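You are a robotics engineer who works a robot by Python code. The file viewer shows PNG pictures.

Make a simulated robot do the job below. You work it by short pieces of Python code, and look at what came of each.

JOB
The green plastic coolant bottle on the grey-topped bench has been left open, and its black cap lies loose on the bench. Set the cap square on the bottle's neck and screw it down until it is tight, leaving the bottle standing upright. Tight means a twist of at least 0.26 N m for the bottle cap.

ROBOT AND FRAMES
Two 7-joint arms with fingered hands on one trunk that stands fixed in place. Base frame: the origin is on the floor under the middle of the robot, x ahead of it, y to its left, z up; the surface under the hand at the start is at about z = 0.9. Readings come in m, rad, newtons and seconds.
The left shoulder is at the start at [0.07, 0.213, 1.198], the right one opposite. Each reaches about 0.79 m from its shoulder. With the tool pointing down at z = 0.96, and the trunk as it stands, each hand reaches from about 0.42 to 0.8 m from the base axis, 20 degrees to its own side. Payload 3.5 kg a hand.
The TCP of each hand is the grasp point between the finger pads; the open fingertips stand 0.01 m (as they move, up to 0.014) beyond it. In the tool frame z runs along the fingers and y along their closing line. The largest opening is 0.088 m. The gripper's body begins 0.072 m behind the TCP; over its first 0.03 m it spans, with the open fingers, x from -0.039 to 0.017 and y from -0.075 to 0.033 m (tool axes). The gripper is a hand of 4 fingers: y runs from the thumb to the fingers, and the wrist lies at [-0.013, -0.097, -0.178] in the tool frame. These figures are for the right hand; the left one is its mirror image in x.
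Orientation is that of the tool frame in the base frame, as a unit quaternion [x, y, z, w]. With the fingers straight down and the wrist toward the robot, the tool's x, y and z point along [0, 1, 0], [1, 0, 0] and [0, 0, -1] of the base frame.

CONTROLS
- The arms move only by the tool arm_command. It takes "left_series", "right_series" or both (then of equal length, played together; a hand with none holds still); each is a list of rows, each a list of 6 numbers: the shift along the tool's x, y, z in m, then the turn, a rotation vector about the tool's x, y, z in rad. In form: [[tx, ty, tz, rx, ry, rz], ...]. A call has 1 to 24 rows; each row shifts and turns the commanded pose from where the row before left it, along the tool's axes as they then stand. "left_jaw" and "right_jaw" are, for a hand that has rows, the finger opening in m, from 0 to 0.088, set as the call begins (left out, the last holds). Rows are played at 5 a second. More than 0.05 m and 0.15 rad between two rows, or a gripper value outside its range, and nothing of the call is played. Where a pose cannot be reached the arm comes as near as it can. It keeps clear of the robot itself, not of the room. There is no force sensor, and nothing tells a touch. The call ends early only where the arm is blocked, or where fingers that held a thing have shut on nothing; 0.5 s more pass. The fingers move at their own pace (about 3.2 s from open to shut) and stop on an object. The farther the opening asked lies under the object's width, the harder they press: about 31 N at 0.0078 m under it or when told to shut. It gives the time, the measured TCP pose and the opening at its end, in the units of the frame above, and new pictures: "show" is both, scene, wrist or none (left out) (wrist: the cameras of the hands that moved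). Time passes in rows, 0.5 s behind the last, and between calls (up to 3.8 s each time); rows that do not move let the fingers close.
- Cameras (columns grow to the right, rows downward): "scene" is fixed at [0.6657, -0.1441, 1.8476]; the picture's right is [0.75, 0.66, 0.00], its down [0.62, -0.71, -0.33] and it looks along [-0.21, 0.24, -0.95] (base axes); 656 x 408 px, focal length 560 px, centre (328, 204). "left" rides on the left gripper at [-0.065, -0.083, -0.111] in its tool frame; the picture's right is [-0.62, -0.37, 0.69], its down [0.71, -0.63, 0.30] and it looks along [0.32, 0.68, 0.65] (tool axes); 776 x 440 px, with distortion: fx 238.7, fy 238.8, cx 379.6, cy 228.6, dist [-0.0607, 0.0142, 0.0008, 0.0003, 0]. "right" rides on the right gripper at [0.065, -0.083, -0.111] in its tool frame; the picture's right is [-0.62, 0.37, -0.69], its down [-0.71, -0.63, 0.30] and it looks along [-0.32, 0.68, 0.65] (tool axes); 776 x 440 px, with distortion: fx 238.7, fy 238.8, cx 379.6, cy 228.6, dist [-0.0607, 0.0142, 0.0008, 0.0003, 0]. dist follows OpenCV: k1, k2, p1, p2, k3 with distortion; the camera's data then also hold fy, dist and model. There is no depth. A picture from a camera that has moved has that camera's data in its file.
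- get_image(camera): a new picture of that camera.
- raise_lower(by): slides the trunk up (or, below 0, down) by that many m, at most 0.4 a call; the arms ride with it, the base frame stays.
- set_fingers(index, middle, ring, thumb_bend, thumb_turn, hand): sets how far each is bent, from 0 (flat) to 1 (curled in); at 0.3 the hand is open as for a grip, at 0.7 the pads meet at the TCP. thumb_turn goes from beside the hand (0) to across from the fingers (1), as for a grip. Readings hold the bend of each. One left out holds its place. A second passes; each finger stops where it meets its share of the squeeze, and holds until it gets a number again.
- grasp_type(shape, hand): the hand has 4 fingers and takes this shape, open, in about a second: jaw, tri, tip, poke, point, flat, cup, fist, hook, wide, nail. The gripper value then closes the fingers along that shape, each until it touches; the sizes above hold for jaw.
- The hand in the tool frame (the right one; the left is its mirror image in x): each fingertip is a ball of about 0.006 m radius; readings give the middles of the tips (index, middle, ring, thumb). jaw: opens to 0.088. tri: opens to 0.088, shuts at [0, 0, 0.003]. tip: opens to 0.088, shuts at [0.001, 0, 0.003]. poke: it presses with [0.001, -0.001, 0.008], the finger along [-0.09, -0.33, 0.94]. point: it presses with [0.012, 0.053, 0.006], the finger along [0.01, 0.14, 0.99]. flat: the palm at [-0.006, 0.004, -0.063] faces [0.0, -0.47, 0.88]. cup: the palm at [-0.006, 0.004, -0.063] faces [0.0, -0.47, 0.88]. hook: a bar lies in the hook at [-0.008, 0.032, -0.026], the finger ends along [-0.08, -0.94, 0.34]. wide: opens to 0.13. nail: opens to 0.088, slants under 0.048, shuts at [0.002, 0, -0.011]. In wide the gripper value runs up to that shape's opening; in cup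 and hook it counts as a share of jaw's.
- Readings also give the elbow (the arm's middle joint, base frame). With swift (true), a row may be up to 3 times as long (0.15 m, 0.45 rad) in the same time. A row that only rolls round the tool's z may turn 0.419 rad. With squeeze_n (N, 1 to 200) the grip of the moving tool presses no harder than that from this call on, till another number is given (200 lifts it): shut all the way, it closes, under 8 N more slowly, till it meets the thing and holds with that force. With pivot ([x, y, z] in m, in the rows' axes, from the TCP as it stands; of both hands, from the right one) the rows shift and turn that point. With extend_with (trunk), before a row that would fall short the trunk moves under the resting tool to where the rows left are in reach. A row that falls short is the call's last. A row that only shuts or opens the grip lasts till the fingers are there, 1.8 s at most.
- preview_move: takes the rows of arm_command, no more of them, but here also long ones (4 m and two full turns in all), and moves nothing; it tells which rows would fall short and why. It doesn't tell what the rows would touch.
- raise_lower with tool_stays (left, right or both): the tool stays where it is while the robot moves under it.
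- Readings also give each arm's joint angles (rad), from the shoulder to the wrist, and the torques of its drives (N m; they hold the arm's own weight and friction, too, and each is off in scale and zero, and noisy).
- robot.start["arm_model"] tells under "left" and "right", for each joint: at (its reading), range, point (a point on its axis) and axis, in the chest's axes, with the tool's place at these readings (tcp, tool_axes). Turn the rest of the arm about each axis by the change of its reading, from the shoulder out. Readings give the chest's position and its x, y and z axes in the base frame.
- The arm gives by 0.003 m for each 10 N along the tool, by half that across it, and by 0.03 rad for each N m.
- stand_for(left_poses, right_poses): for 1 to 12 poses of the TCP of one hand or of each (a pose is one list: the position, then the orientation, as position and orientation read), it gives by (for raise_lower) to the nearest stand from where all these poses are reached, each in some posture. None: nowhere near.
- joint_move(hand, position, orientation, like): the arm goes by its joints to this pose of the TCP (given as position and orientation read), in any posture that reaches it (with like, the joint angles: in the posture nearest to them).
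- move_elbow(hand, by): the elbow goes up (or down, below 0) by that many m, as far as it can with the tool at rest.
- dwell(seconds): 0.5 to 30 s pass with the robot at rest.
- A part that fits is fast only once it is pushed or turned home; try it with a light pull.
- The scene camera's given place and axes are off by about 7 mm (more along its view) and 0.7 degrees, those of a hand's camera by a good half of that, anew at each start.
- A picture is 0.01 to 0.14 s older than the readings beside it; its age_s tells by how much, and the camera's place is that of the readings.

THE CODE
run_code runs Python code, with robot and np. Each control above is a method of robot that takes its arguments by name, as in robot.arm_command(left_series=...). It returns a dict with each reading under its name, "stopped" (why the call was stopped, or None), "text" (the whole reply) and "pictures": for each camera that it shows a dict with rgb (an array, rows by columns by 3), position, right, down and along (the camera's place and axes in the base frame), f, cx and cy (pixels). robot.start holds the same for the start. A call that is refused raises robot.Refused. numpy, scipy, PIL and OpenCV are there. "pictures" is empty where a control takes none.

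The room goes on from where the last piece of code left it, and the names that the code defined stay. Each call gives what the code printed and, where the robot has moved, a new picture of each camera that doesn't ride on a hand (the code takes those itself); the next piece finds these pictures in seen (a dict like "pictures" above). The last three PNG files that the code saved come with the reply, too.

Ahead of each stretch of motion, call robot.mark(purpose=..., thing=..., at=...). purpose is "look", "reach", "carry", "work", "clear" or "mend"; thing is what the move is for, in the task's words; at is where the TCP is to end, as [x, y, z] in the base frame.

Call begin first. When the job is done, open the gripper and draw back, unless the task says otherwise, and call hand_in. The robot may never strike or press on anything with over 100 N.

Request:
begin()

```text
The code runs in /workdir/runs/start0.
time_s: 0.0
left_position: [0.5062, 0.2165, 1.2232]
left_orientation: [0.707, 0.707, 0.0, -0.001]
left_width: 0.0878
left_shape: jaw
left_bend: [0.3, 0.3, 0.3, 0.3, 0.97]
left_fingertips: [[-0.005, 0.0488, 0.0028], [0.0091, 0.0499, 0.0026], [0.0236, 0.0503, 0.0002], [-0.0003, -0.0494, 0.0002]]
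left_joint angles: [2.716, 0.648, 0.922, 1.796, 1.162, -0.309, -0.487]
left_joint torques: [10.35, -4.65, 4.79, -5.26, -0.42, 0.32, 0.26]
left_elbow: [0.1894, 0.3734, 1.4196]
right_position: [0.5235, -0.2293, 1.2116]
right_orientation: [0.707, 0.707, 0.0, -0.001]
right_width: 0.0876
right_shape: jaw
right_bend: [0.3, 0.3, 0.3, 0.3, 0.97]
right_fingertips: [[0.0059, 0.0492, 0.0024], [-0.0086, 0.0498, 0.0026], [-0.0232, 0.0502, -0.0006], [-0.0002, -0.0498, 0.0007]]
right_joint angles: [2.868, 0.483, 0.511, 1.792, 0.764, -0.412, -0.401]
right_joint torques: [6.92, -2.24, 3.59, -3.26, -0.43, 0.5, 0.03]
right_elbow: [0.1664, -0.3357, 1.4486]
trunk travel left (down, up): [-0.761, 0.079]
chest position: [0.0032, -0.0004, 1.1985]
chest axes: [[1.0, 0.0, -0.0027], [0.0, 1.0, -0.0001], [0.0027, 0.0001, 1.0]]
at 0 s; pictures: scene
```

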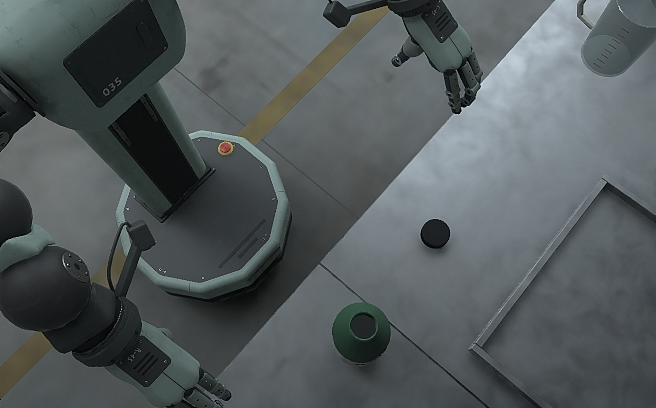

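```python
from PIL import Image
import cv2, json
print({k:v for k,v in robot.start.items() if k not in('pictures','text')})
P={}
for c in ['scene','left','right']:
    r=robot.get_image(camera=c); P[c]=r['pictures'][c]
    print(c,{k:v for k,v in P[c].items() if k!='rgb'})
def up(p,box,s,name,gamma=0.7):
    im=p['rgb'][box[1]:box[3],box[0]:box[2]].astype(float)/255
    im=(im**gamma*255).astype(np.uint8)
    Image.fromarray(cv2.resize(im,None,fx=s,fy=s,interpolation=cv2.INTER_CUBIC)).save(name)
up(P['scene'],(310,200,480,380),6,'s.png')
up(P['left'],(0,0,776,440),1.5,'l.png')
up(P['right'],(0,0,776,440),1.5,'r.png')
```

```text
{'stopped': None, 'time_s': 0.0, 'left_position': [0.5062, 0.2165, 1.2232], 'left_orientation': [0.707, 0.707, 0.0, -0.001], 'left_width': 0.0878, 'left_shape': 'jaw', 'left_bend': [0.3, 0.3, 0.3, 0.3, 0.97], 'left_fingertips': [[-0.005, 0.0488, 0.0028], [0.0091, 0.0499, 0.0026], [0.0236, 0.0503, 0.0002], [-0.0003, -0.0494, 0.0002]], 'left_joint angles': [2.716, 0.648, 0.922, 1.796, 1.162, -0.309, -0.487], 'left_joint torques': [10.35, -4.65, 4.79, -5.26, -0.42, 0.32, 0.26], 'left_elbow': [0.1894, 0.3734, 1.4196], 'right_position': [0.5235, -0.2293, 1.2116], 'right_orientation': [0.707, 0.707, 0.0, -0.001], 'right_width': 0.0876, 'right_shape': 'jaw', 'right_bend': [0.3, 0.3, 0.3, 0.3, 0.97], 'right_fingertips': [[0.0059, 0.0492, 0.0024], [-0.0086, 0.0498, 0.0026], [-0.0232, 0.0502, -0.0006], [-0.0002, -0.0498, 0.0007]], 'right_joint angles': [2.868, 0.483, 0.511, 1.792, 0.764, -0.412, -0.401], 'right_joint torques': [6.92, -2.24, 3.59, -3.26, -0.43, 0.5, 0.03], 'right_elbow': [0.1664, -0.3357, 1.4486], 'trunk travel left (down, up)': [-0.761, 0.079], 'chest position': [0.0032, -0.0004, 1.1985], 'chest axes': [[1.0, 0.0, -0.0027], [0.0, 1.0, -0.0001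], [0.0027, 0.0001, 1.0]], 'arm_model': {'left': {'at': [2.71591, 0.64734, 0.92241, 1.79629, 1.16204, -0.30857, -0.48642], 'range': [[-1.15192, 2.96706], [-0.40143, 2.56563], [-2.56563, 2.56563], [0.03491, 2.51327], [-1.46608, 1.46608], [-2.00713, 2.00713], [-3.00197, 3.00197]], 'point': [[0.0668, 0.1453, 0.0003], [0.0668, 0.2128, 0.0004], [0.0958, 0.2662, 0.0648], [0.1851, 0.3724, 0.2205], [0.3445, 0.218, 0.2473], [0.4016, 0.2283, 0.2042], [0.4349, 0.2283, 0.1604]], 'axis': [[0.0, -1.0, -0.0001], [-0.9118, 0.0, 0.4106], [-0.3275, -0.603, -0.7274], [0.5772, 0.4818, -0.6593], [0.4865, 0.4455, 0.7516], [0.3724, -0.8839, 0.2829], [-0.6052, -0.0002, 0.796]], 'slides': [False, False, False, False, False, False, False], 'tcp': [0.4993, 0.2158, 0.0268], 'tool_axes': [[-0.0003, 1.0, 0.0001], [1.0, 0.0003, 0.0043], [0.0043, 0.0001, -1.0]]}, 'right': {'at': [2.86793, 0.48311, 0.51051, 1.79298, 0.76411, -0.4112, -0.4009], 'range': [[-1.15192, 2.96706], [-0.40143, 2.56563], [-2.56563, 2.56563], [0.03491, 2.51327], [-1.46608, 1.46608], [-2.00713, 2.00713], [-3.00197, 3.00197]], 'point': [[0.0668, -0.1455, 0.0003], [0.0668, -0.213, 0.0003], [0.0878, -0.2541, 0.0759], [0.1628, -0.3375, 0.2517], [0.3585, -0.2317, 0.2308], [0.4198, -0.2429, 0.1941], [0.4531, -0.2429, 0.1504]], 'axis': [[0.0, -1.0, -0.0001], [0.9635, 0.0, -0.2677], [0.2371, -0.4646, 0.8532], [-0.3623, 0.7726, 0.5214], [-0.4298, 0.3578, -0.829], [-0.3106, -0.9207, -0.2364], [0.6053, 0.0001, -0.796]], 'slides': [False, False, False, False, False, False, False], 'tcp': [0.5175, -0.2303, 0.0167], 'tool_axes': [[0.0, 1.0, 0.0001], [1.0, 0.0, 0.0044], [0.0044, 0.0001, -1.0]]}}}
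scene {'position': array([ 0.6657, -0.1441,  1.8476]), 'right': array([0.7517, 0.6595, 0.    ]), 'down': array([ 0.6236, -0.7108, -0.3252]), 'along': array([-0.2145,  0.2445, -0.9456]), 'f': 560.5, 'cx': 328.0, 'cy': 204.0, 'age_s': 0.038}
left {'position': array([0.4221, 0.1508, 1.3339]), 'right': array([-0.3696, -0.6198, -0.6923]), 'down': array([-0.6301,  0.7147, -0.3035]), 'along': array([ 0.6829,  0.3241, -0.6547]), 'f': 238.7, 'cx': 379.6, 'cy': 228.6, 'fy': 238.8, 'dist': array([-0.0607,  0.0142,  0.0008,  0.0003,  0.    ]), 'model': 'radial', 'age_s': 0.038}
right {'position': array([ 0.4433, -0.1653,  1.3212]), 'right': array([ 0.3701, -0.62  ,  0.6918]), 'down': array([-0.6305, -0.7145, -0.3031]), 'along': array([ 0.6822, -0.324 , -0.6554]), 'f': 238.7, 'cx': 379.6, 'cy': 228.6, 'fy': 238.8, 'dist': array([-0.0607,  0.0142,  0.0008,  0.0003,  0.    ]), 'model': 'radial', 'age_s': 0.032}
at 0 s; pictures: s.png, l.png, r.png
```

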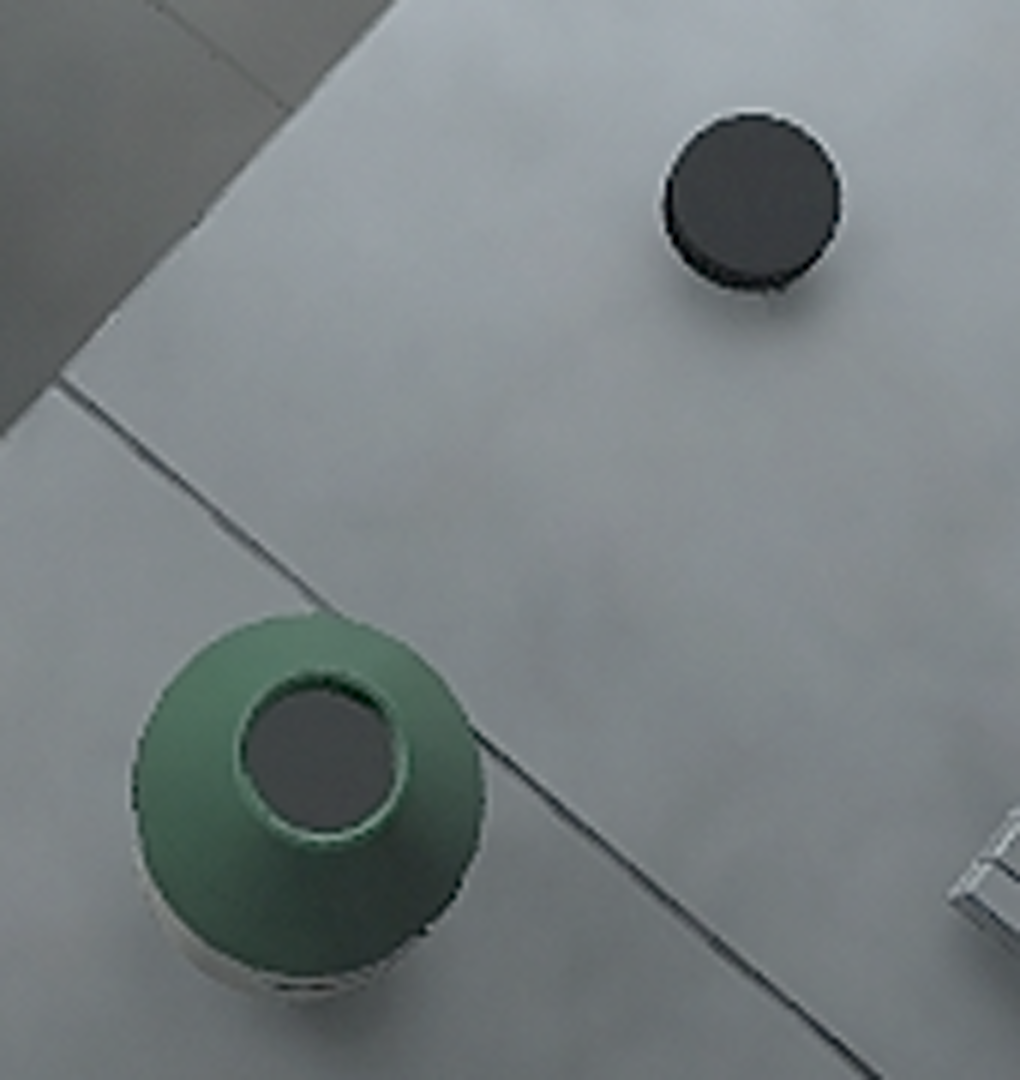

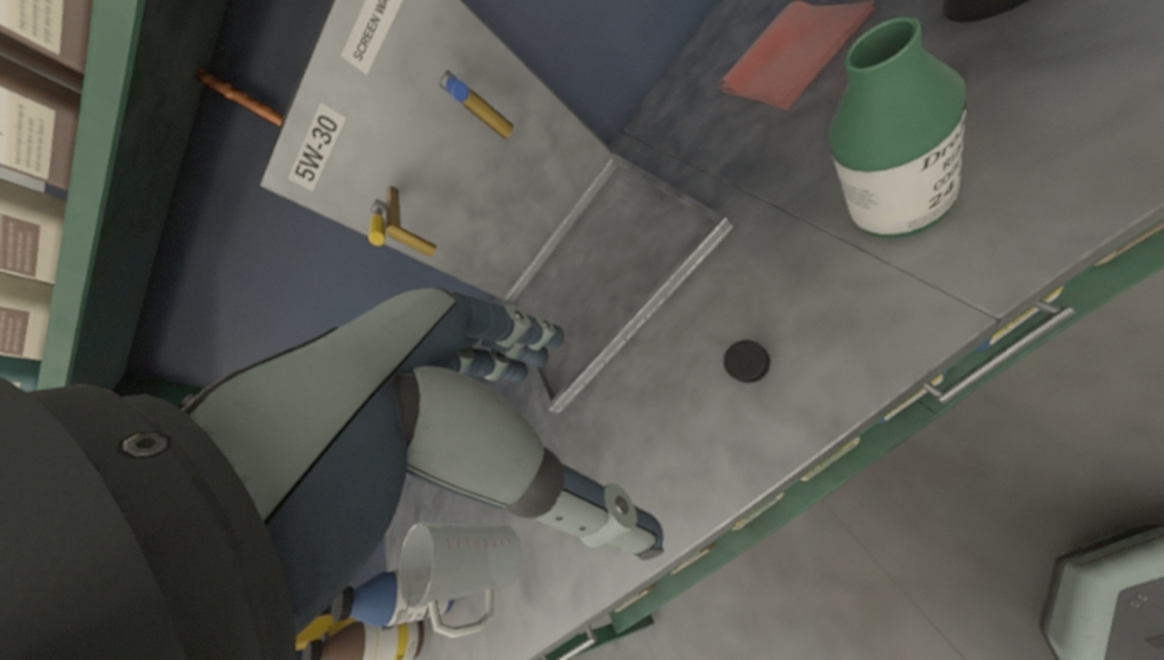

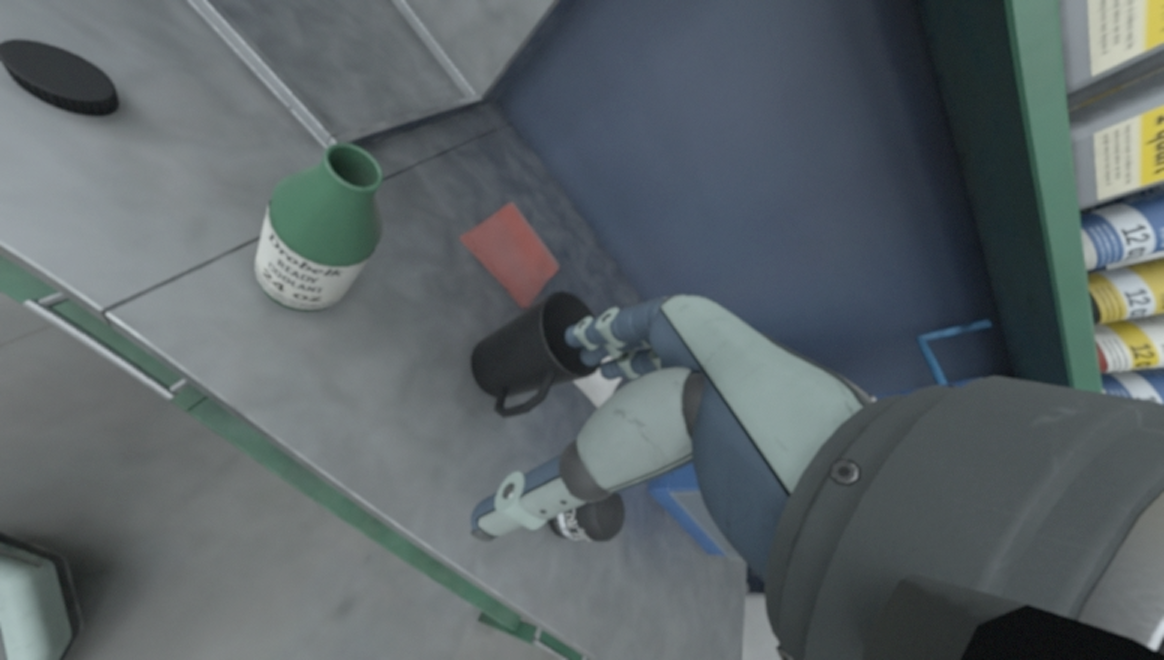

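```python
from scipy.spatial.transform import Rotation as Rot
from scipy.optimize import least_squares
np.set_printoptions(precision=4,suppress=True,linewidth=160)
def KD(p):
    K=np.array([[p['f'],0,p['cx']],[0,p.get('fy',p['f']),p['cy']],[0,0,1.]])
    D=np.array(p.get('dist',np.zeros(5)),float)
    return K,D
def Rc(p): return np.array([p['right'],p['down'],p['along']],float)
def proj(p,X):
    X=np.atleast_2d(X).astype(float); K,D=KD(p)
    Xc=(X-p['position'])@Rc(p).T
    return cv2.projectPoints(Xc.reshape(-1,1,3),np.zeros(3),np.zeros(3),K,D)[0].reshape(-1,2)
def ray(p,uv):
    K,D=KD(p); uv=np.array(uv,float).reshape(-1,1,2)
    n=cv2.undistortPointsIter(uv,K,D,None,None,(cv2.TERM_CRITERIA_COUNT|cv2.TERM_CRITERIA_EPS,50,1e-9)).reshape(-1,2)
    d=np.c_[n,np.ones(len(n))]@Rc(p)
    return d/np.linalg.norm(d,axis=1)[:,None]
def onz(p,uv,z):
    d=ray(p,uv); t=(z-p['position'][2])/d[:,2]
    return p['position']+d*t[:,None]
def tri(obs):
    A=np.zeros((3,3));b=np.zeros(3)
    for p,uv in obs:
        d=ray(p,uv)[0];M=np.eye(3)-np.outer(d,d);A+=M;b+=M@p['position']
    X=np.linalg.solve(A,b)
    return X,[ (proj(p,X)[0]-np.array(uv)) for p,uv in obs]
def crop(p,box,s,name=None,gamma=0.7,curves=(),grid=10):
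    im=p['rgb'][box[1]:box[3],box[0]:box[2]].astype(float)/255
    im=(im**gamma*255).astype(np.uint8)
    im=cv2.resize(im,None,fx=s,fy=s,interpolation=cv2.INTER_CUBIC).copy()
    if grid:
        for u in range((box[0]+grid-1)//grid*grid,box[2],grid):
            x=int((u-box[0]+.5)*s); cv2.line(im,(x,0),(x,8),(255,255,0),1); cv2.putText(im,str(u),(x-12,20),0,0.35,(255,255,0),1)
        for v in range((box[1]+grid-1)//grid*grid,box[3],grid):
            y=int((v-box[1]+.5)*s); cv2.line(im,(0,y),(8,y),(255,255,0),1); cv2.putText(im,str(v),(10,y+4),0,0.35,(255,255,0),1)
    for X in curves:
        uv=(proj(p,X)-np.array(box[:2])+.5)*s
        for q in uv: cv2.circle(im,(int(round(q[0])),int(round(q[1]))),1,(255,0,0),-1)
    if name: Image.fromarray(im).save(name)
    return im
def circ(c,r,n=60):
    a=np.linspace(0,2*np.pi,n,endpoint=False)
    return np.array(c)+r*np.c_[np.cos(a),np.sin(a),0*a]
print('neck',tri([(P['scene'],(310+322/6-.5,200+757/6-.5)),(P['left'],(883/1.5,45/1.5)),(P['right'],(353/1.5,167/1.5))]))
print('cap',tri([(P['scene'],(310+755/6-.5,200+195/6-.5)),(P['left'],(746/1.5,360/1.5)),(P['right'],(58/1.5,73/1.5))]))
crop(P['left'],(540,0,660,170),6,'l.png')
crop(P['right'],(150,85,275,215),8,'r.png')
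a=crop(P['right'],(0,15,90,85),8,gamma=.5);b=crop(P['left'],(475,222,520,257),16,gamma=.5)
Image.fromarray(np.vstack([a,b])).save('c.png')
```

```text
neck (array([ 0.6376, -0.0544,  1.089 ]), [array([-6.5501,  2.7547]), array([-7.0631,  5.2473]), array([-1.3255, -4.1508])])
cap (array([0.6241, 0.1777, 0.9018]), [array([-4.039 ,  2.1887]), array([-3.7668,  1.3239]), array([-0.4521, -1.3413])])
at 0 s; pictures: l.png, r.png, c.png
```

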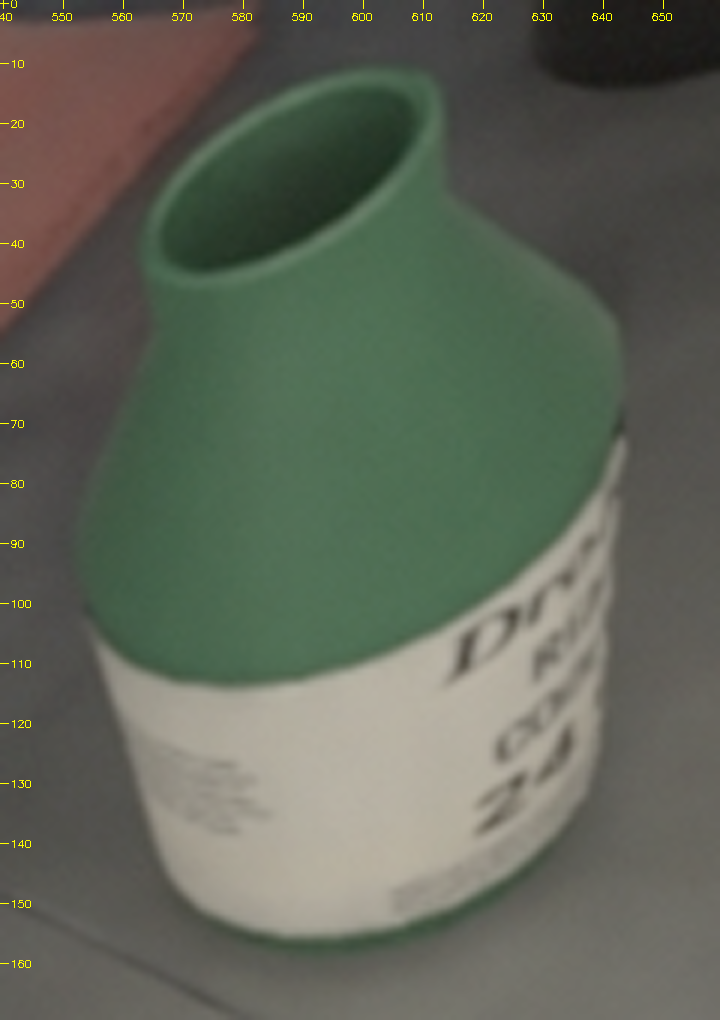

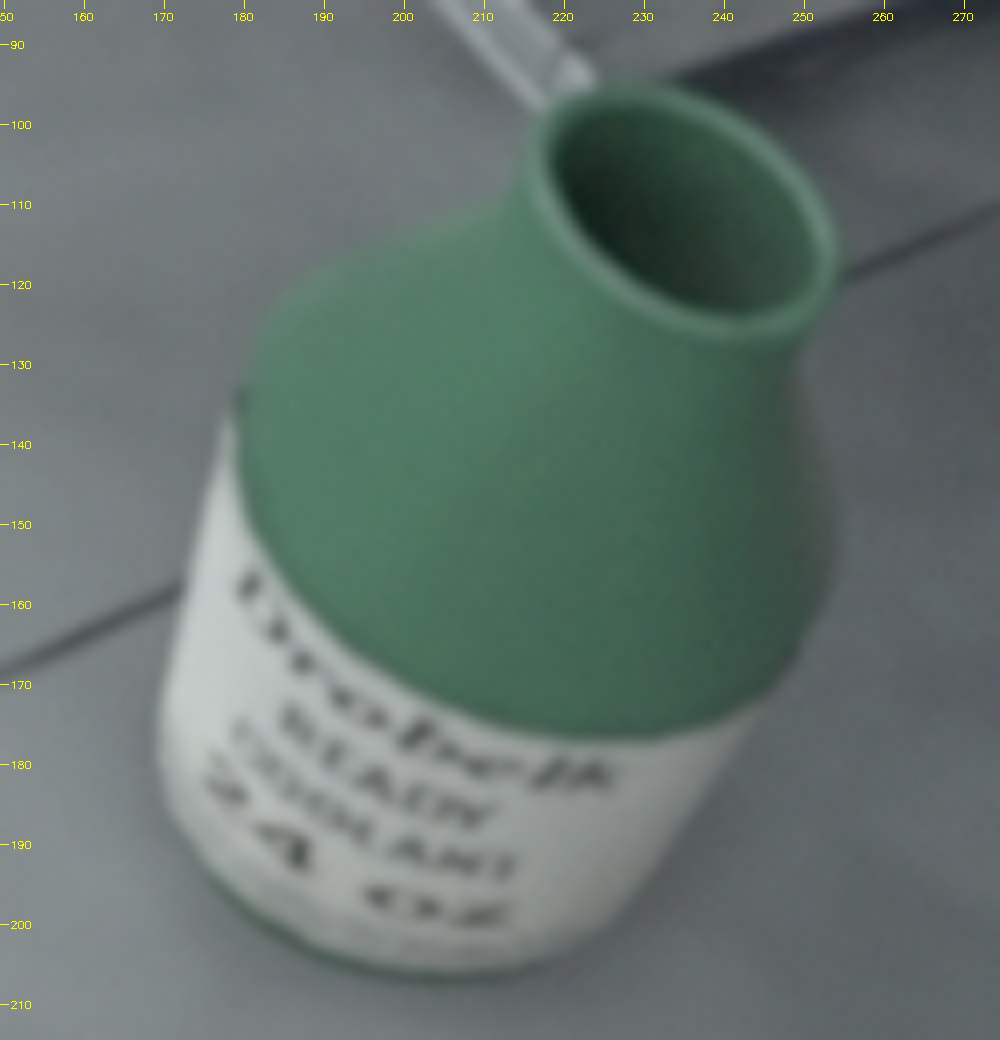

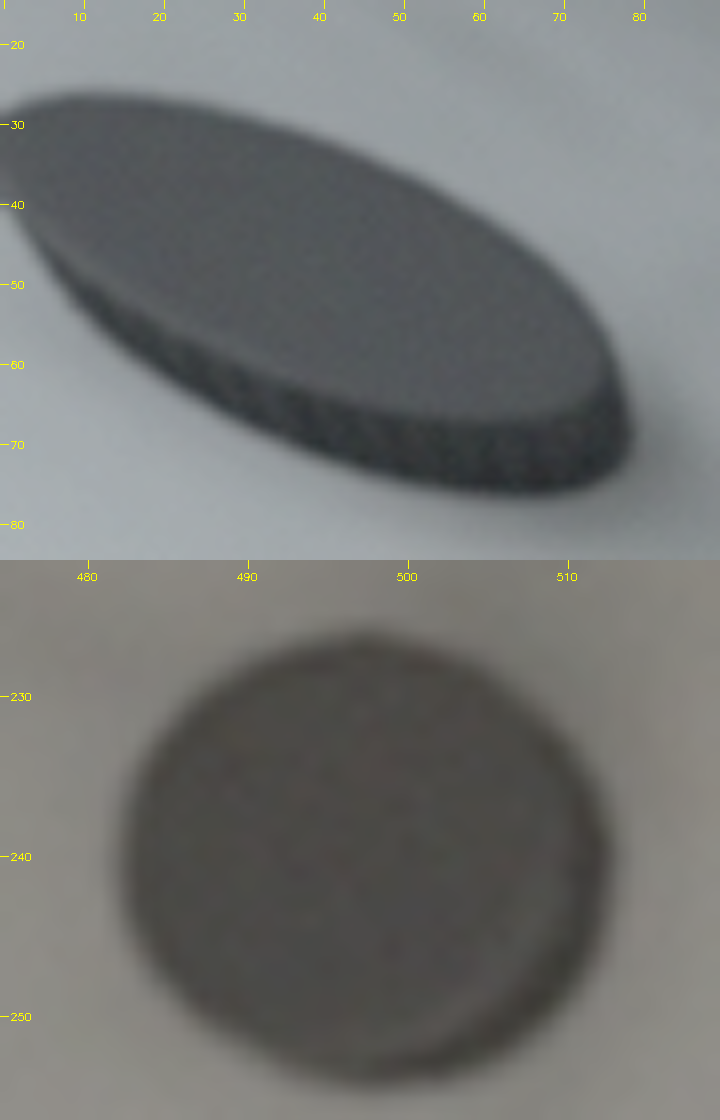

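```python
def sheet(items,name,h=16,s=10,cols=4,gamma=.7):
    ims=[]
    for p,(u,v) in items:
        u=int(u);v=int(v);H,W=p['rgb'].shape[:2]
        u=min(max(u,h),W-h);v=min(max(v,h),H-h)
        ims.append(crop(p,(u-h,v-h,u+h,v+h),s,gamma=gamma,grid=5))
    while len(ims)%cols: ims.append(ims[0]*0)
    Image.fromarray(np.vstack([np.hstack(ims[i:i+cols]) for i in range(0,len(ims),cols)])).save(name)
S,L,R=P['scene'],P['left'],P['right']
sheet([(S,(319,262)),(L,(666,212)),(R,(70,208)),(S,(472,347)),(L,(485,149)),(R,(222,96)),(S,(604,180)),(L,(369,272)),(R,(320,66))],'a.png',cols=3)
sheet([(L,(482,57)),(L,(525,72)),(L,(582,5)),(R,(342,136)),(R,(308,159)),(R,(350,205)),(L,(408,105)),(L,(434,362)),(R,(322,350))],'b.png',cols=3)
a=crop(S,(380,20,500,125),6);b=crop(S,(130,303,250,408),6)
Image.fromarray(np.hstack([a,b])).save('c.png')
```

```text
at 0 s; pictures: a.png, b.png, c.png
```

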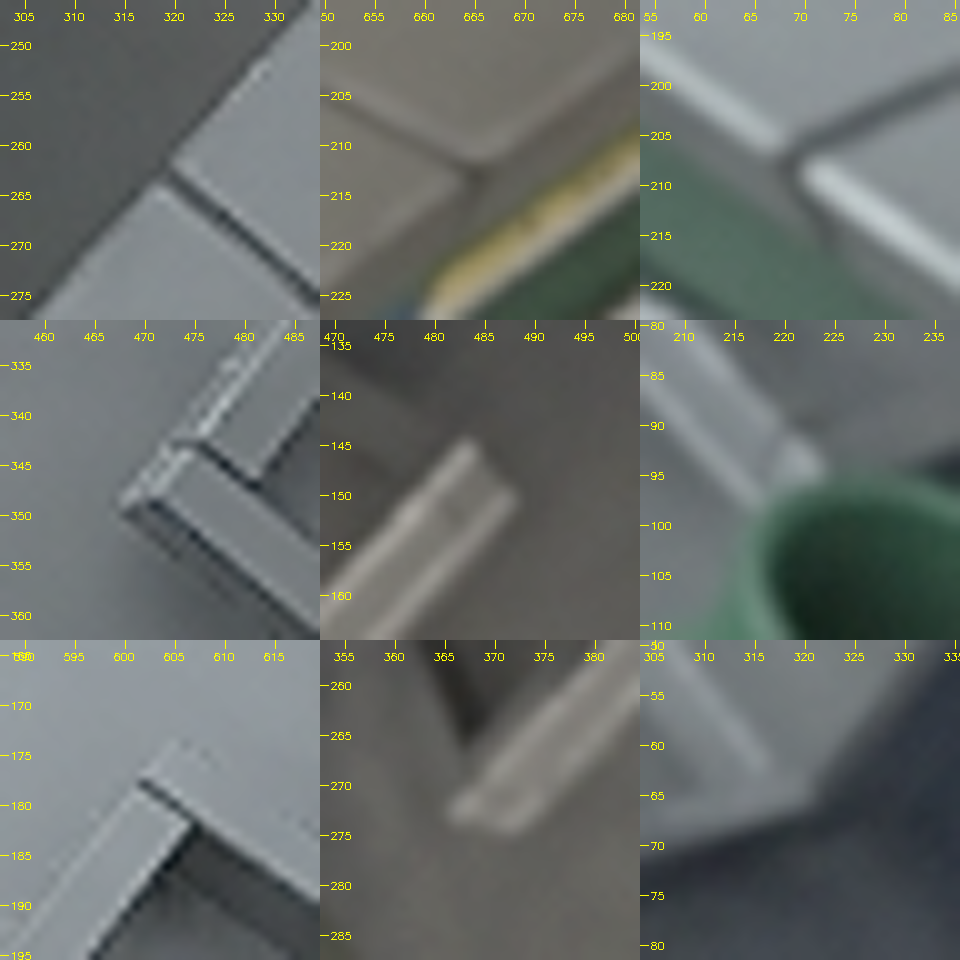

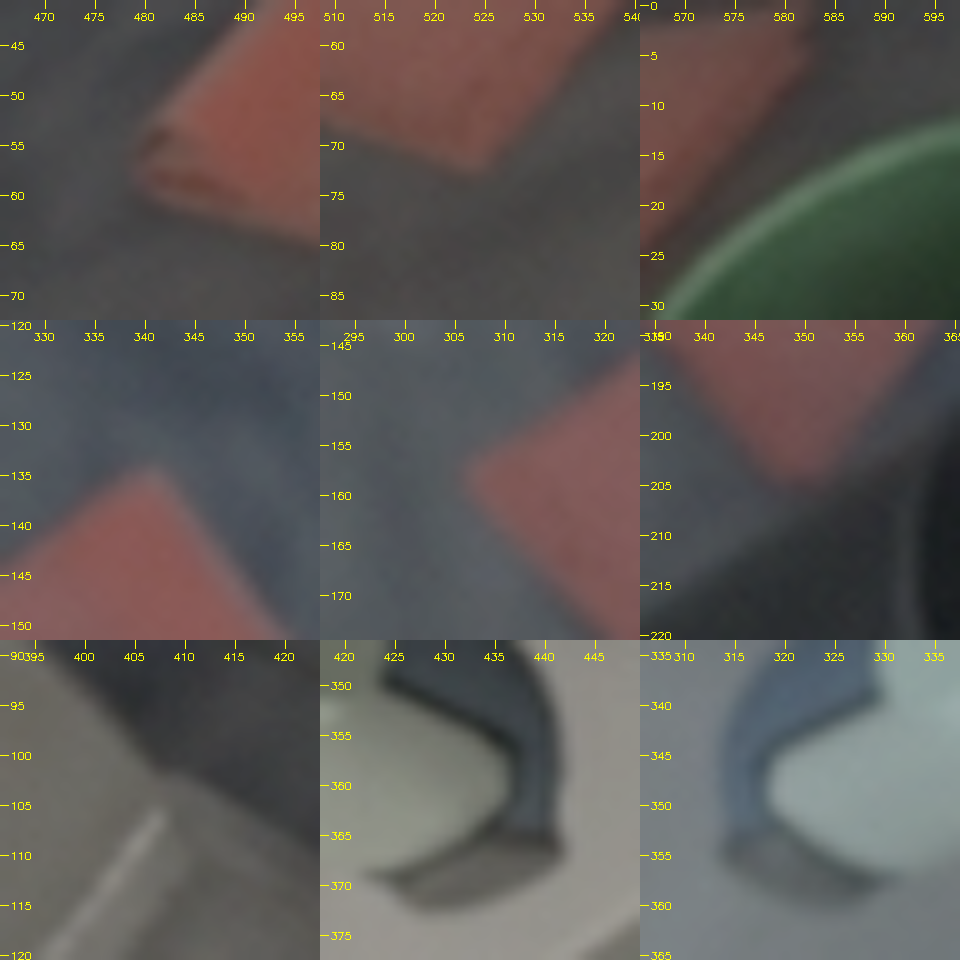

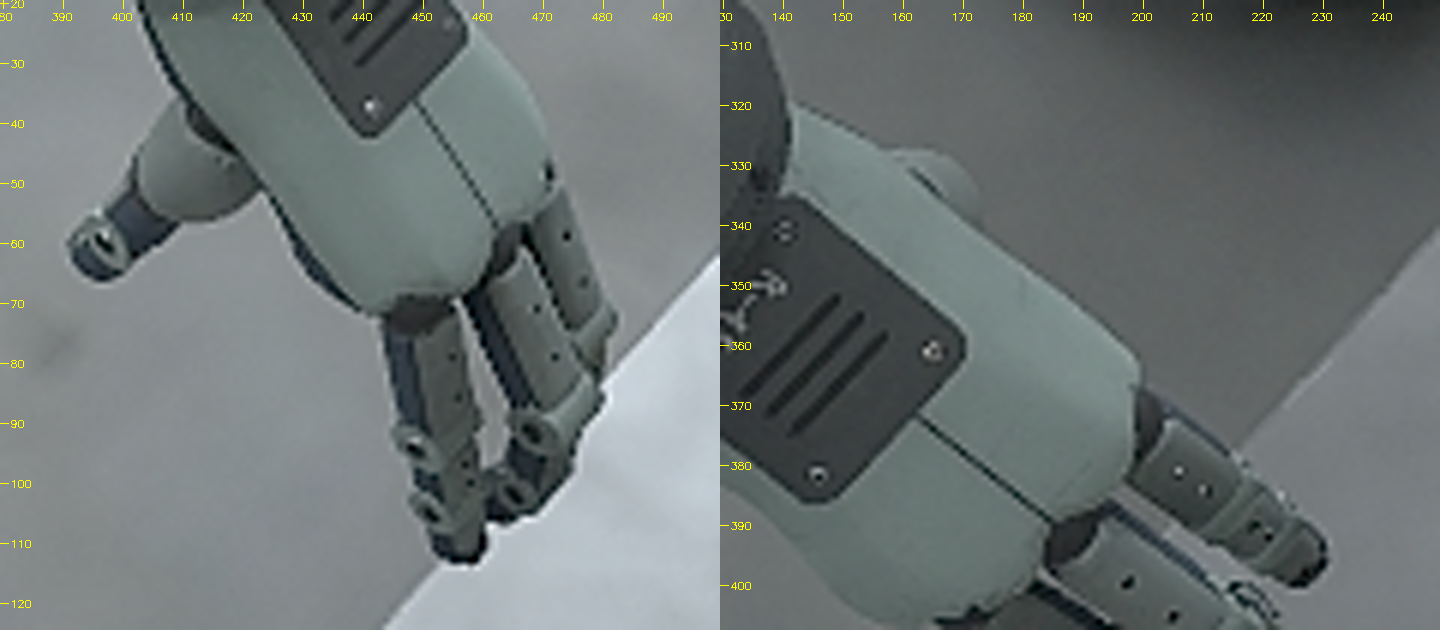

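```python
r=robot.get_image(camera='left'); print(r['text']); print(r.keys())
st=robot.start
def pose(r,h): return np.array(r[h+'_position']),Rot.from_quat(r[h+'_orientation']).as_matrix()
def tips(r,h):
    p,Rm=pose(r,h); return p+np.array(r[h+'_fingertips'])@Rm.T
def ball(p,c,rad=0.006,n=24):
    d=c-p['position'];d/=np.linalg.norm(d);a=np.cross(d,[1,0.1,0]);a/=np.linalg.norm(a);b=np.cross(d,a)
    t=np.linspace(0,2*np.pi,n,endpoint=False);return c+rad*(np.outer(np.cos(t),a)+np.outer(np.sin(t),b))
a=crop(S,(380,20,500,125),6,curves=[ball(S,c) for c in tips(st,'left')]);b=crop(S,(130,303,250,408),6,curves=[ball(S,c) for c in tips(st,'right')])
Image.fromarray(np.hstack([a,b])).save('c.png')
crop(L,(290,185,460,385),5,'l.png',curves=[ball(L,c) for c in tips(st,'left')])
crop(R,(290,185,460,385),5,'r.png',curves=[ball(R,c) for c in tips(st,'right')])
for h,p in (('left',L),('right',R)):
    t,Rm=pose(st,h); print((p['position']-t)@Rm, Rc(p)@Rm, proj(p,tips(st,h)),proj(S,tips(st,h)))
```

```text
taken
dict_keys(['stopped', 'text', 'taken', 'pictures'])
[-0.0655 -0.0843 -0.1107] [[-0.6208 -0.3686  0.6919]
 [ 0.7143 -0.6297  0.3054]
 [ 0.3232  0.6838  0.6542]] [[369.1216 221.0009]
 [357.7353 232.9176]
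 [344.8168 244.3982]
 [426.3809 345.7939]] [[448.4902 110.1844]
 [456.0074 103.1239]
 [463.6045  94.7095]
 [390.4354  62.0082]]
[ 0.0642 -0.0804 -0.1094] [[-0.619   0.3691 -0.6932]
 [-0.7149 -0.6301  0.303 ]
 [-0.3249  0.6831  0.654 ]] [[388.0412 220.5219]
 [399.4353 233.6639]
 [413.5153 245.2309]
 [327.6864 352.5956]] [[214.649  395.0671]
 [205.4952 406.1996]
 [195.3222 417.5227]
 [147.2787 337.3037]]
at 0 s; pictures: c.png, l.png, r.png
```

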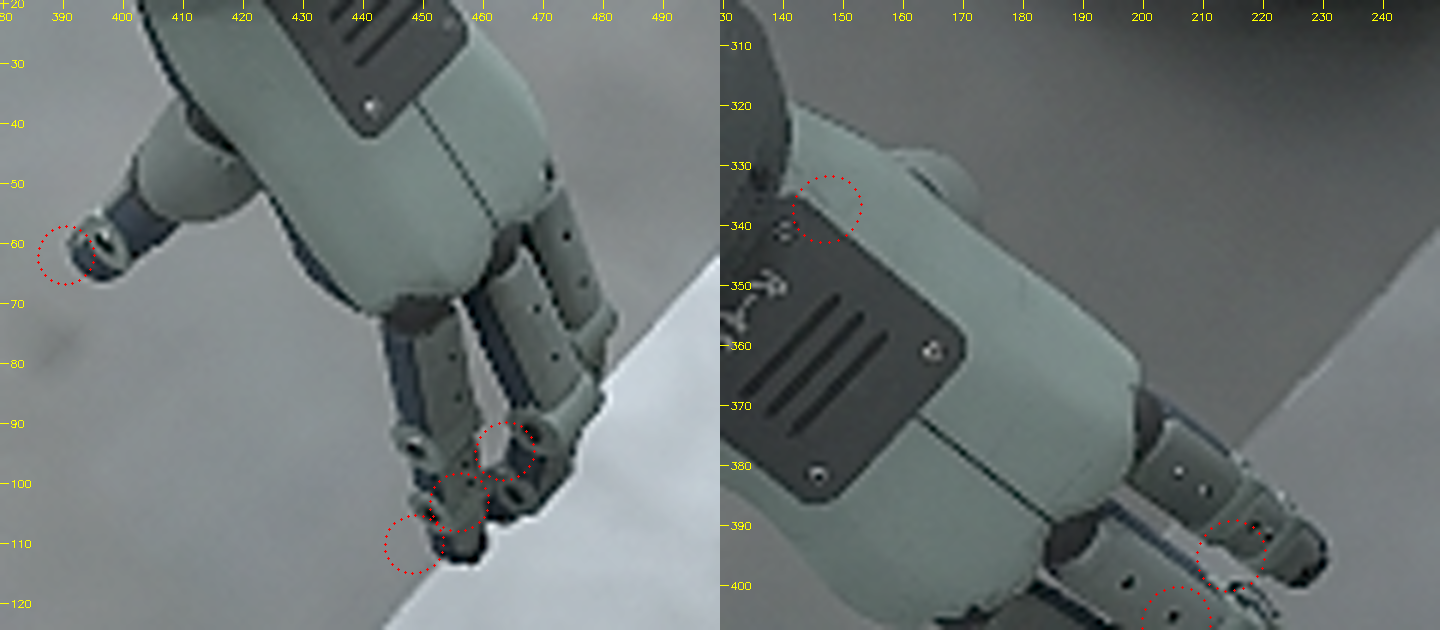

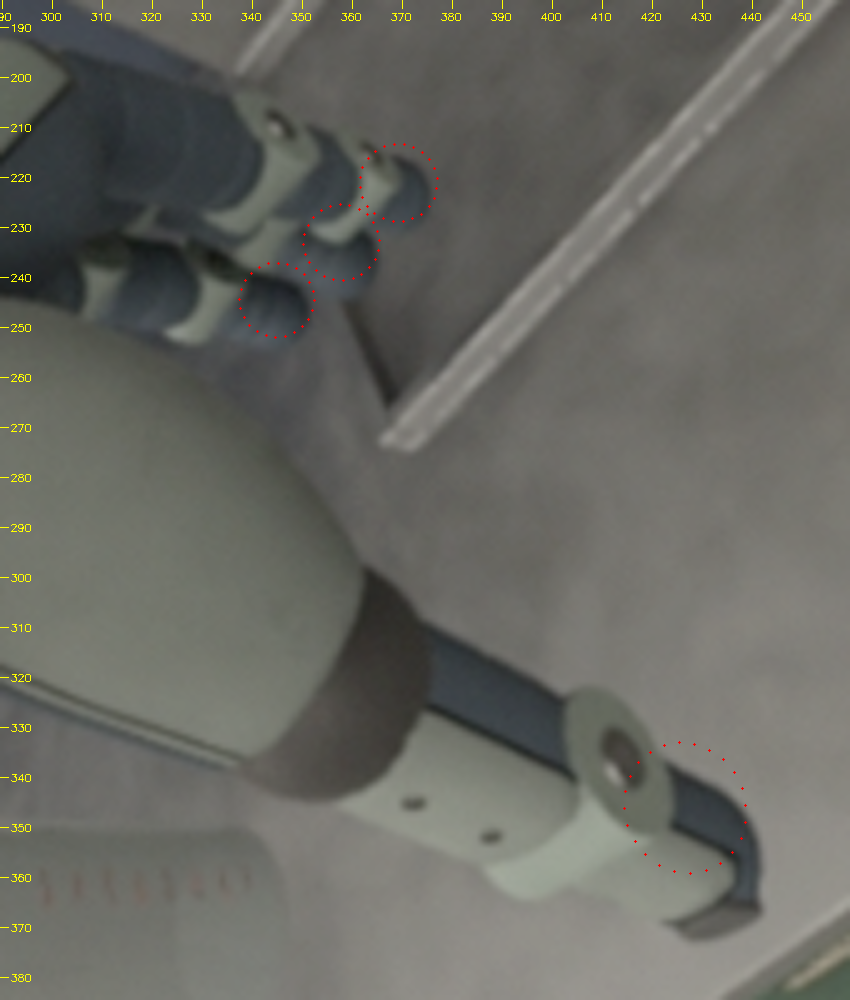

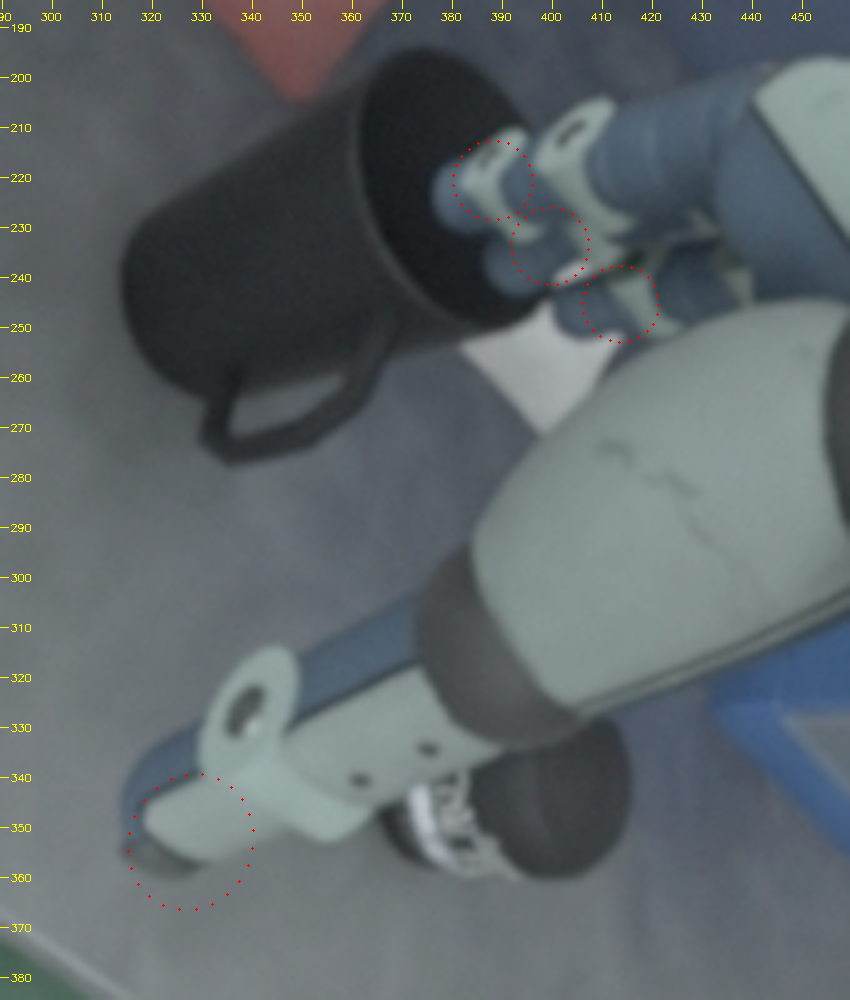

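```python
from scipy.ndimage import map_coordinates, gaussian_filter
def tag(p,cam,r):
    p=dict(p);p['cam']=cam;p['read']=r
    p['Rt']=np.eye(3) if cam=='scene' else pose(r,cam)[1]
    return p
S,L,R=tag(S,'scene',st),tag(L,'left',st),tag(R,'right',st)
def cor(p,v=None):
    v=V if v is None else v
    c=v[p['cam']];q=dict(p);M=Rc(p)
    U,_,Vt=np.linalg.svd(M);M=U@Vt
    q['position']=p['position']+c[:3]@M
    M2=Rot.from_rotvec(c[3:]).as_matrix()@M
    q['right'],q['down'],q['along']=M2
    return q
def cp(box,s,pts): return np.array(box[:2])+np.array(pts,float)/s-.5
def curve_res(q,X,uv):
    c=proj(q,X); a=c; b=np.roll(c,-1,0); d=b-a
    t=np.clip(((uv[:,None]-a)*d).sum(2)/(d*d).sum(1),0,1)
    e=uv[:,None]-(a+t[...,None]*d); n=np.linalg.norm(e,axis=2); i=n.argmin(1); k=np.arange(len(uv))
    return n[k,i]*np.sign(d[i,0]*e[k,i,1]-d[i,1]*e[k,i,0])
V=dict(scene=np.zeros(6),left=np.zeros(6),right=np.zeros(6),B=np.array([.637,-.054]),zt=np.array([.885]),neck=np.array([1.08,.019]),
       lab=np.array([1.0,.89,.044]),C=np.array([.624,.178]),cap=np.array([.016,.025]),seam=np.array([.5,0.]),t1=np.array([.78,.08,.9]),t2=np.array([.78,.45,.9]),r1=np.array([.9,-.1,.9]),r2=np.array([.8,-.1,.9]))
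CUR=dict(rim=lambda v:circ([*v['B'],v['neck'][0]],v['neck'][1]),
 labtop=lambda v:circ([*v['B'],v['lab'][0]],v['lab'][2],120),labbot=lambda v:circ([*v['B'],v['lab'][1]],v['lab'][2],120),
 captop=lambda v:circ([*v['C'],v['zt'][0]+v['cap'][0]],v['cap'][1]),capbot=lambda v:circ([*v['C'],v['zt'][0]],v['cap'][1]))
OC=[(L,'rim',cp((540,0),6,[(153,245),(165,274),(200,282),(260,269),(330,234),(390,183),(426,130),(423,90),(385,78),(320,90),(250,126),(185,185)]),.5),
(R,'rim',cp((150,85),8,[(541,165),(560,112),(620,93),(700,108),(770,155),(818,220),(827,275),(795,320),(730,331),(650,305),(590,255),(555,205)]),.5),
(S,'rim',cp((310,200),6,[(240,755),(262,697),(320,674),(380,698),(404,755),(382,815),(322,838),(264,815)]),.4),
(L,'labtop',cp((540,0),6,[(110,652),(160,679),(230,688),(300,680),(380,658),(460,620),(530,570),(585,505)]),.5),
(R,'labtop',cp((150,85),8,[(240,490),(275,570),(350,655),(450,710),(550,737),(640,742),(720,723)]),.5),
(S,'labtop',cp((310,200),6,[(160,885),(200,935),(250,965),(310,976),(370,962)]),.5),
(L,'labbot',cp((540,0),6,[(230,922),(300,938),(380,930),(450,903),(520,862)]),.5),
(R,'labbot',cp((150,85),8,[(230,888),(300,936),(380,963),(450,970)]),.5),
(R,'captop',cp((0,15),8,[(30,100),(100,92),(200,105),(300,133),(400,172),(500,228),(570,285),(603,335)]),.5),
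(R,'capbot',cp((0,15),8,[(85,312),(150,367),(250,425),(350,465),(450,488),(540,494),(600,480),(630,450)]),.5),
(L,'captop',cp((475,222),16,[(120,300),(150,200),(240,112),(370,72),(150,400),(240,478)]),.5),
(L,'capbot',cp((475,222),16,[(612,300),(590,400),(510,490),(400,531)]),.5),
(S,'captop',cp((310,200),6,[(690,140),(755,113),(815,138),(841,200)]),.4),
(S,'capbot',cp((310,200),6,[(666,215),(690,268),(745,292)]),.4)]
OP=[(S,lambda v:[*v['seam'],v['zt'][0]],(319.3,262.8),.7),(L,lambda v:[*v['seam'],v['zt'][0]],(664.3,212.3),.7),(R,lambda v:[*v['seam'],v['zt'][0]],(69.3,207),.7),
(S,lambda v:v['t1'],(470.3,348.3),1),(L,lambda v:v['t1'],(483.6,144.8),1),(R,lambda v:v['t1'],(223.8,95),1.2),
(S,lambda v:v['t2'],(605.3,173.5),1.2),(L,lambda v:v['t2'],(365.8,273.3),1.2),
(L,lambda v:v['r1'],(479,58),1.5),(R,lambda v:v['r1'],(341,134),1.5),(L,lambda v:v['r2'],(524.3,73),1),(R,lambda v:v['r2'],(306,159),1)]
tl,tr=tips(st,'left'),tips(st,'right')
def fix(X): X=np.array(X); return lambda v:X
for X,uv,s in zip(tl,[(368.3,223),(357.3,236.5),(344,246.5),(429,355.5)],[1,1,1,2]): OP.append((L,fix(X),uv,s))
for X,uv,s in zip(tr,[(383.7,223.3),(393.7,236),(407,245),(326.5,344.5)],[1,1,1,2]): OP.append((R,fix(X),uv,s))
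OP+=[(S,fix(tl[0]),(455.7,108.5),1),(S,fix(tl[3]),(396,61.3),1),(S,fix(tl[1]),(463,102),1),(S,fix(tr[0]),(224.5,394),1.2)]
EXTRA=[]
def solve(verbose=True):
    global V,SD
    keys=list(V);ix=np.cumsum([0]+[len(V[k]) for k in keys])
    un=lambda x:{k:x[ix[i]:ix[i+1]] for i,k in enumerate(keys)}
    def parts(x):
        v=un(x);o=[]
        for c,sp,sr in(('scene',.006,.009),('left',.003,.006),('right',.003,.006)): o.append(v[c]/np.r_[[sp]*3,[sr]*3])
        for p,k,uv,s in OC: o.append(curve_res(cor(p,v),(CUR[k] if isinstance(k,str) else k)(v),uv)/s)
        for p,f,uv,s in OP: o.append((proj(cor(p,v),np.array(f(v)))[0]-uv)/s)
        for f in EXTRA: o.append(np.atleast_1d(f(v)))
        return o
    sol=least_squares(lambda x:np.concatenate(parts(x)),np.concatenate([V[k] for k in keys]),x_scale=.001,loss='soft_l1',f_scale=2)
    V=un(sol.x);SD=un(np.sqrt(np.diag(np.linalg.pinv(sol.jac.T@sol.jac))))
    if verbose:
        for k in keys: print(k,V[k],SD[k])
        print(np.round([np.sqrt(np.mean(o**2)) for o in parts(sol.x)],1))
solve()
cv=[f(V) for f in CUR.values()]
crop(cor(L),(540,0,660,170),6,'l.png',curves=cv);crop(cor(R),(0,15,275,215),4,'r.png',curves=cv);crop(cor(S),(310,200,480,380),6,'s.png',curves=cv);
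```

```text
scene [-0.0037  0.0015 -0.0028 -0.0003  0.0082 -0.006 ] [0.0023 0.0025 0.0018 0.0035 0.0031 0.0028]
left [-0.     -0.0022  0.0035  0.0012 -0.0011 -0.0001] [0.0007 0.0009 0.0011 0.0039 0.0028 0.0021]
right [ 0.0018 -0.0033 -0.0123  0.0079 -0.0086  0.0019] [0.0007 0.0009 0.0011 0.0038 0.003  0.0025]
B [ 0.6352 -0.0549] [0.0009 0.0006]
zt [0.8995] [0.003]
neck [1.0939 0.0182] [0.0014 0.0001]
lab [1.0138 0.9117 0.042 ] [0.0018 0.0026 0.0004]
C [0.6204 0.1716] [0.0013 0.0012]
cap [0.0157 0.0241] [0.001  0.0003]
seam [0.5013 0.0011] [0.0011 0.0009]
t1 [0.7804 0.0519 0.9248] [0.0024 0.0015 0.004 ]
t2 [0.782  0.4513 0.9228] [0.0031 0.0048 0.0066]
r1 [ 1.0049 -0.1264  0.9085] [0.011  0.0039 0.0087]
r2 [ 0.8574 -0.1225  0.8959] [0.005  0.0023 0.0057]
[0.6 0.6 1.9 0.9 0.5 0.4 0.5 0.5 0.5 0.5 0.5 0.6 0.6 0.5 0.3 0.7 1.1 0.3 1.6 0.7 0.5 0.  0.6 0.  0.  0.5 0.5 0.  0.  0.4 0.7 0.5 0.9 0.3 0.5 0.9 0.3 0.3 0.6
 0.4 0.4]
at 0 s; pictures: l.png, r.png, s.png
```

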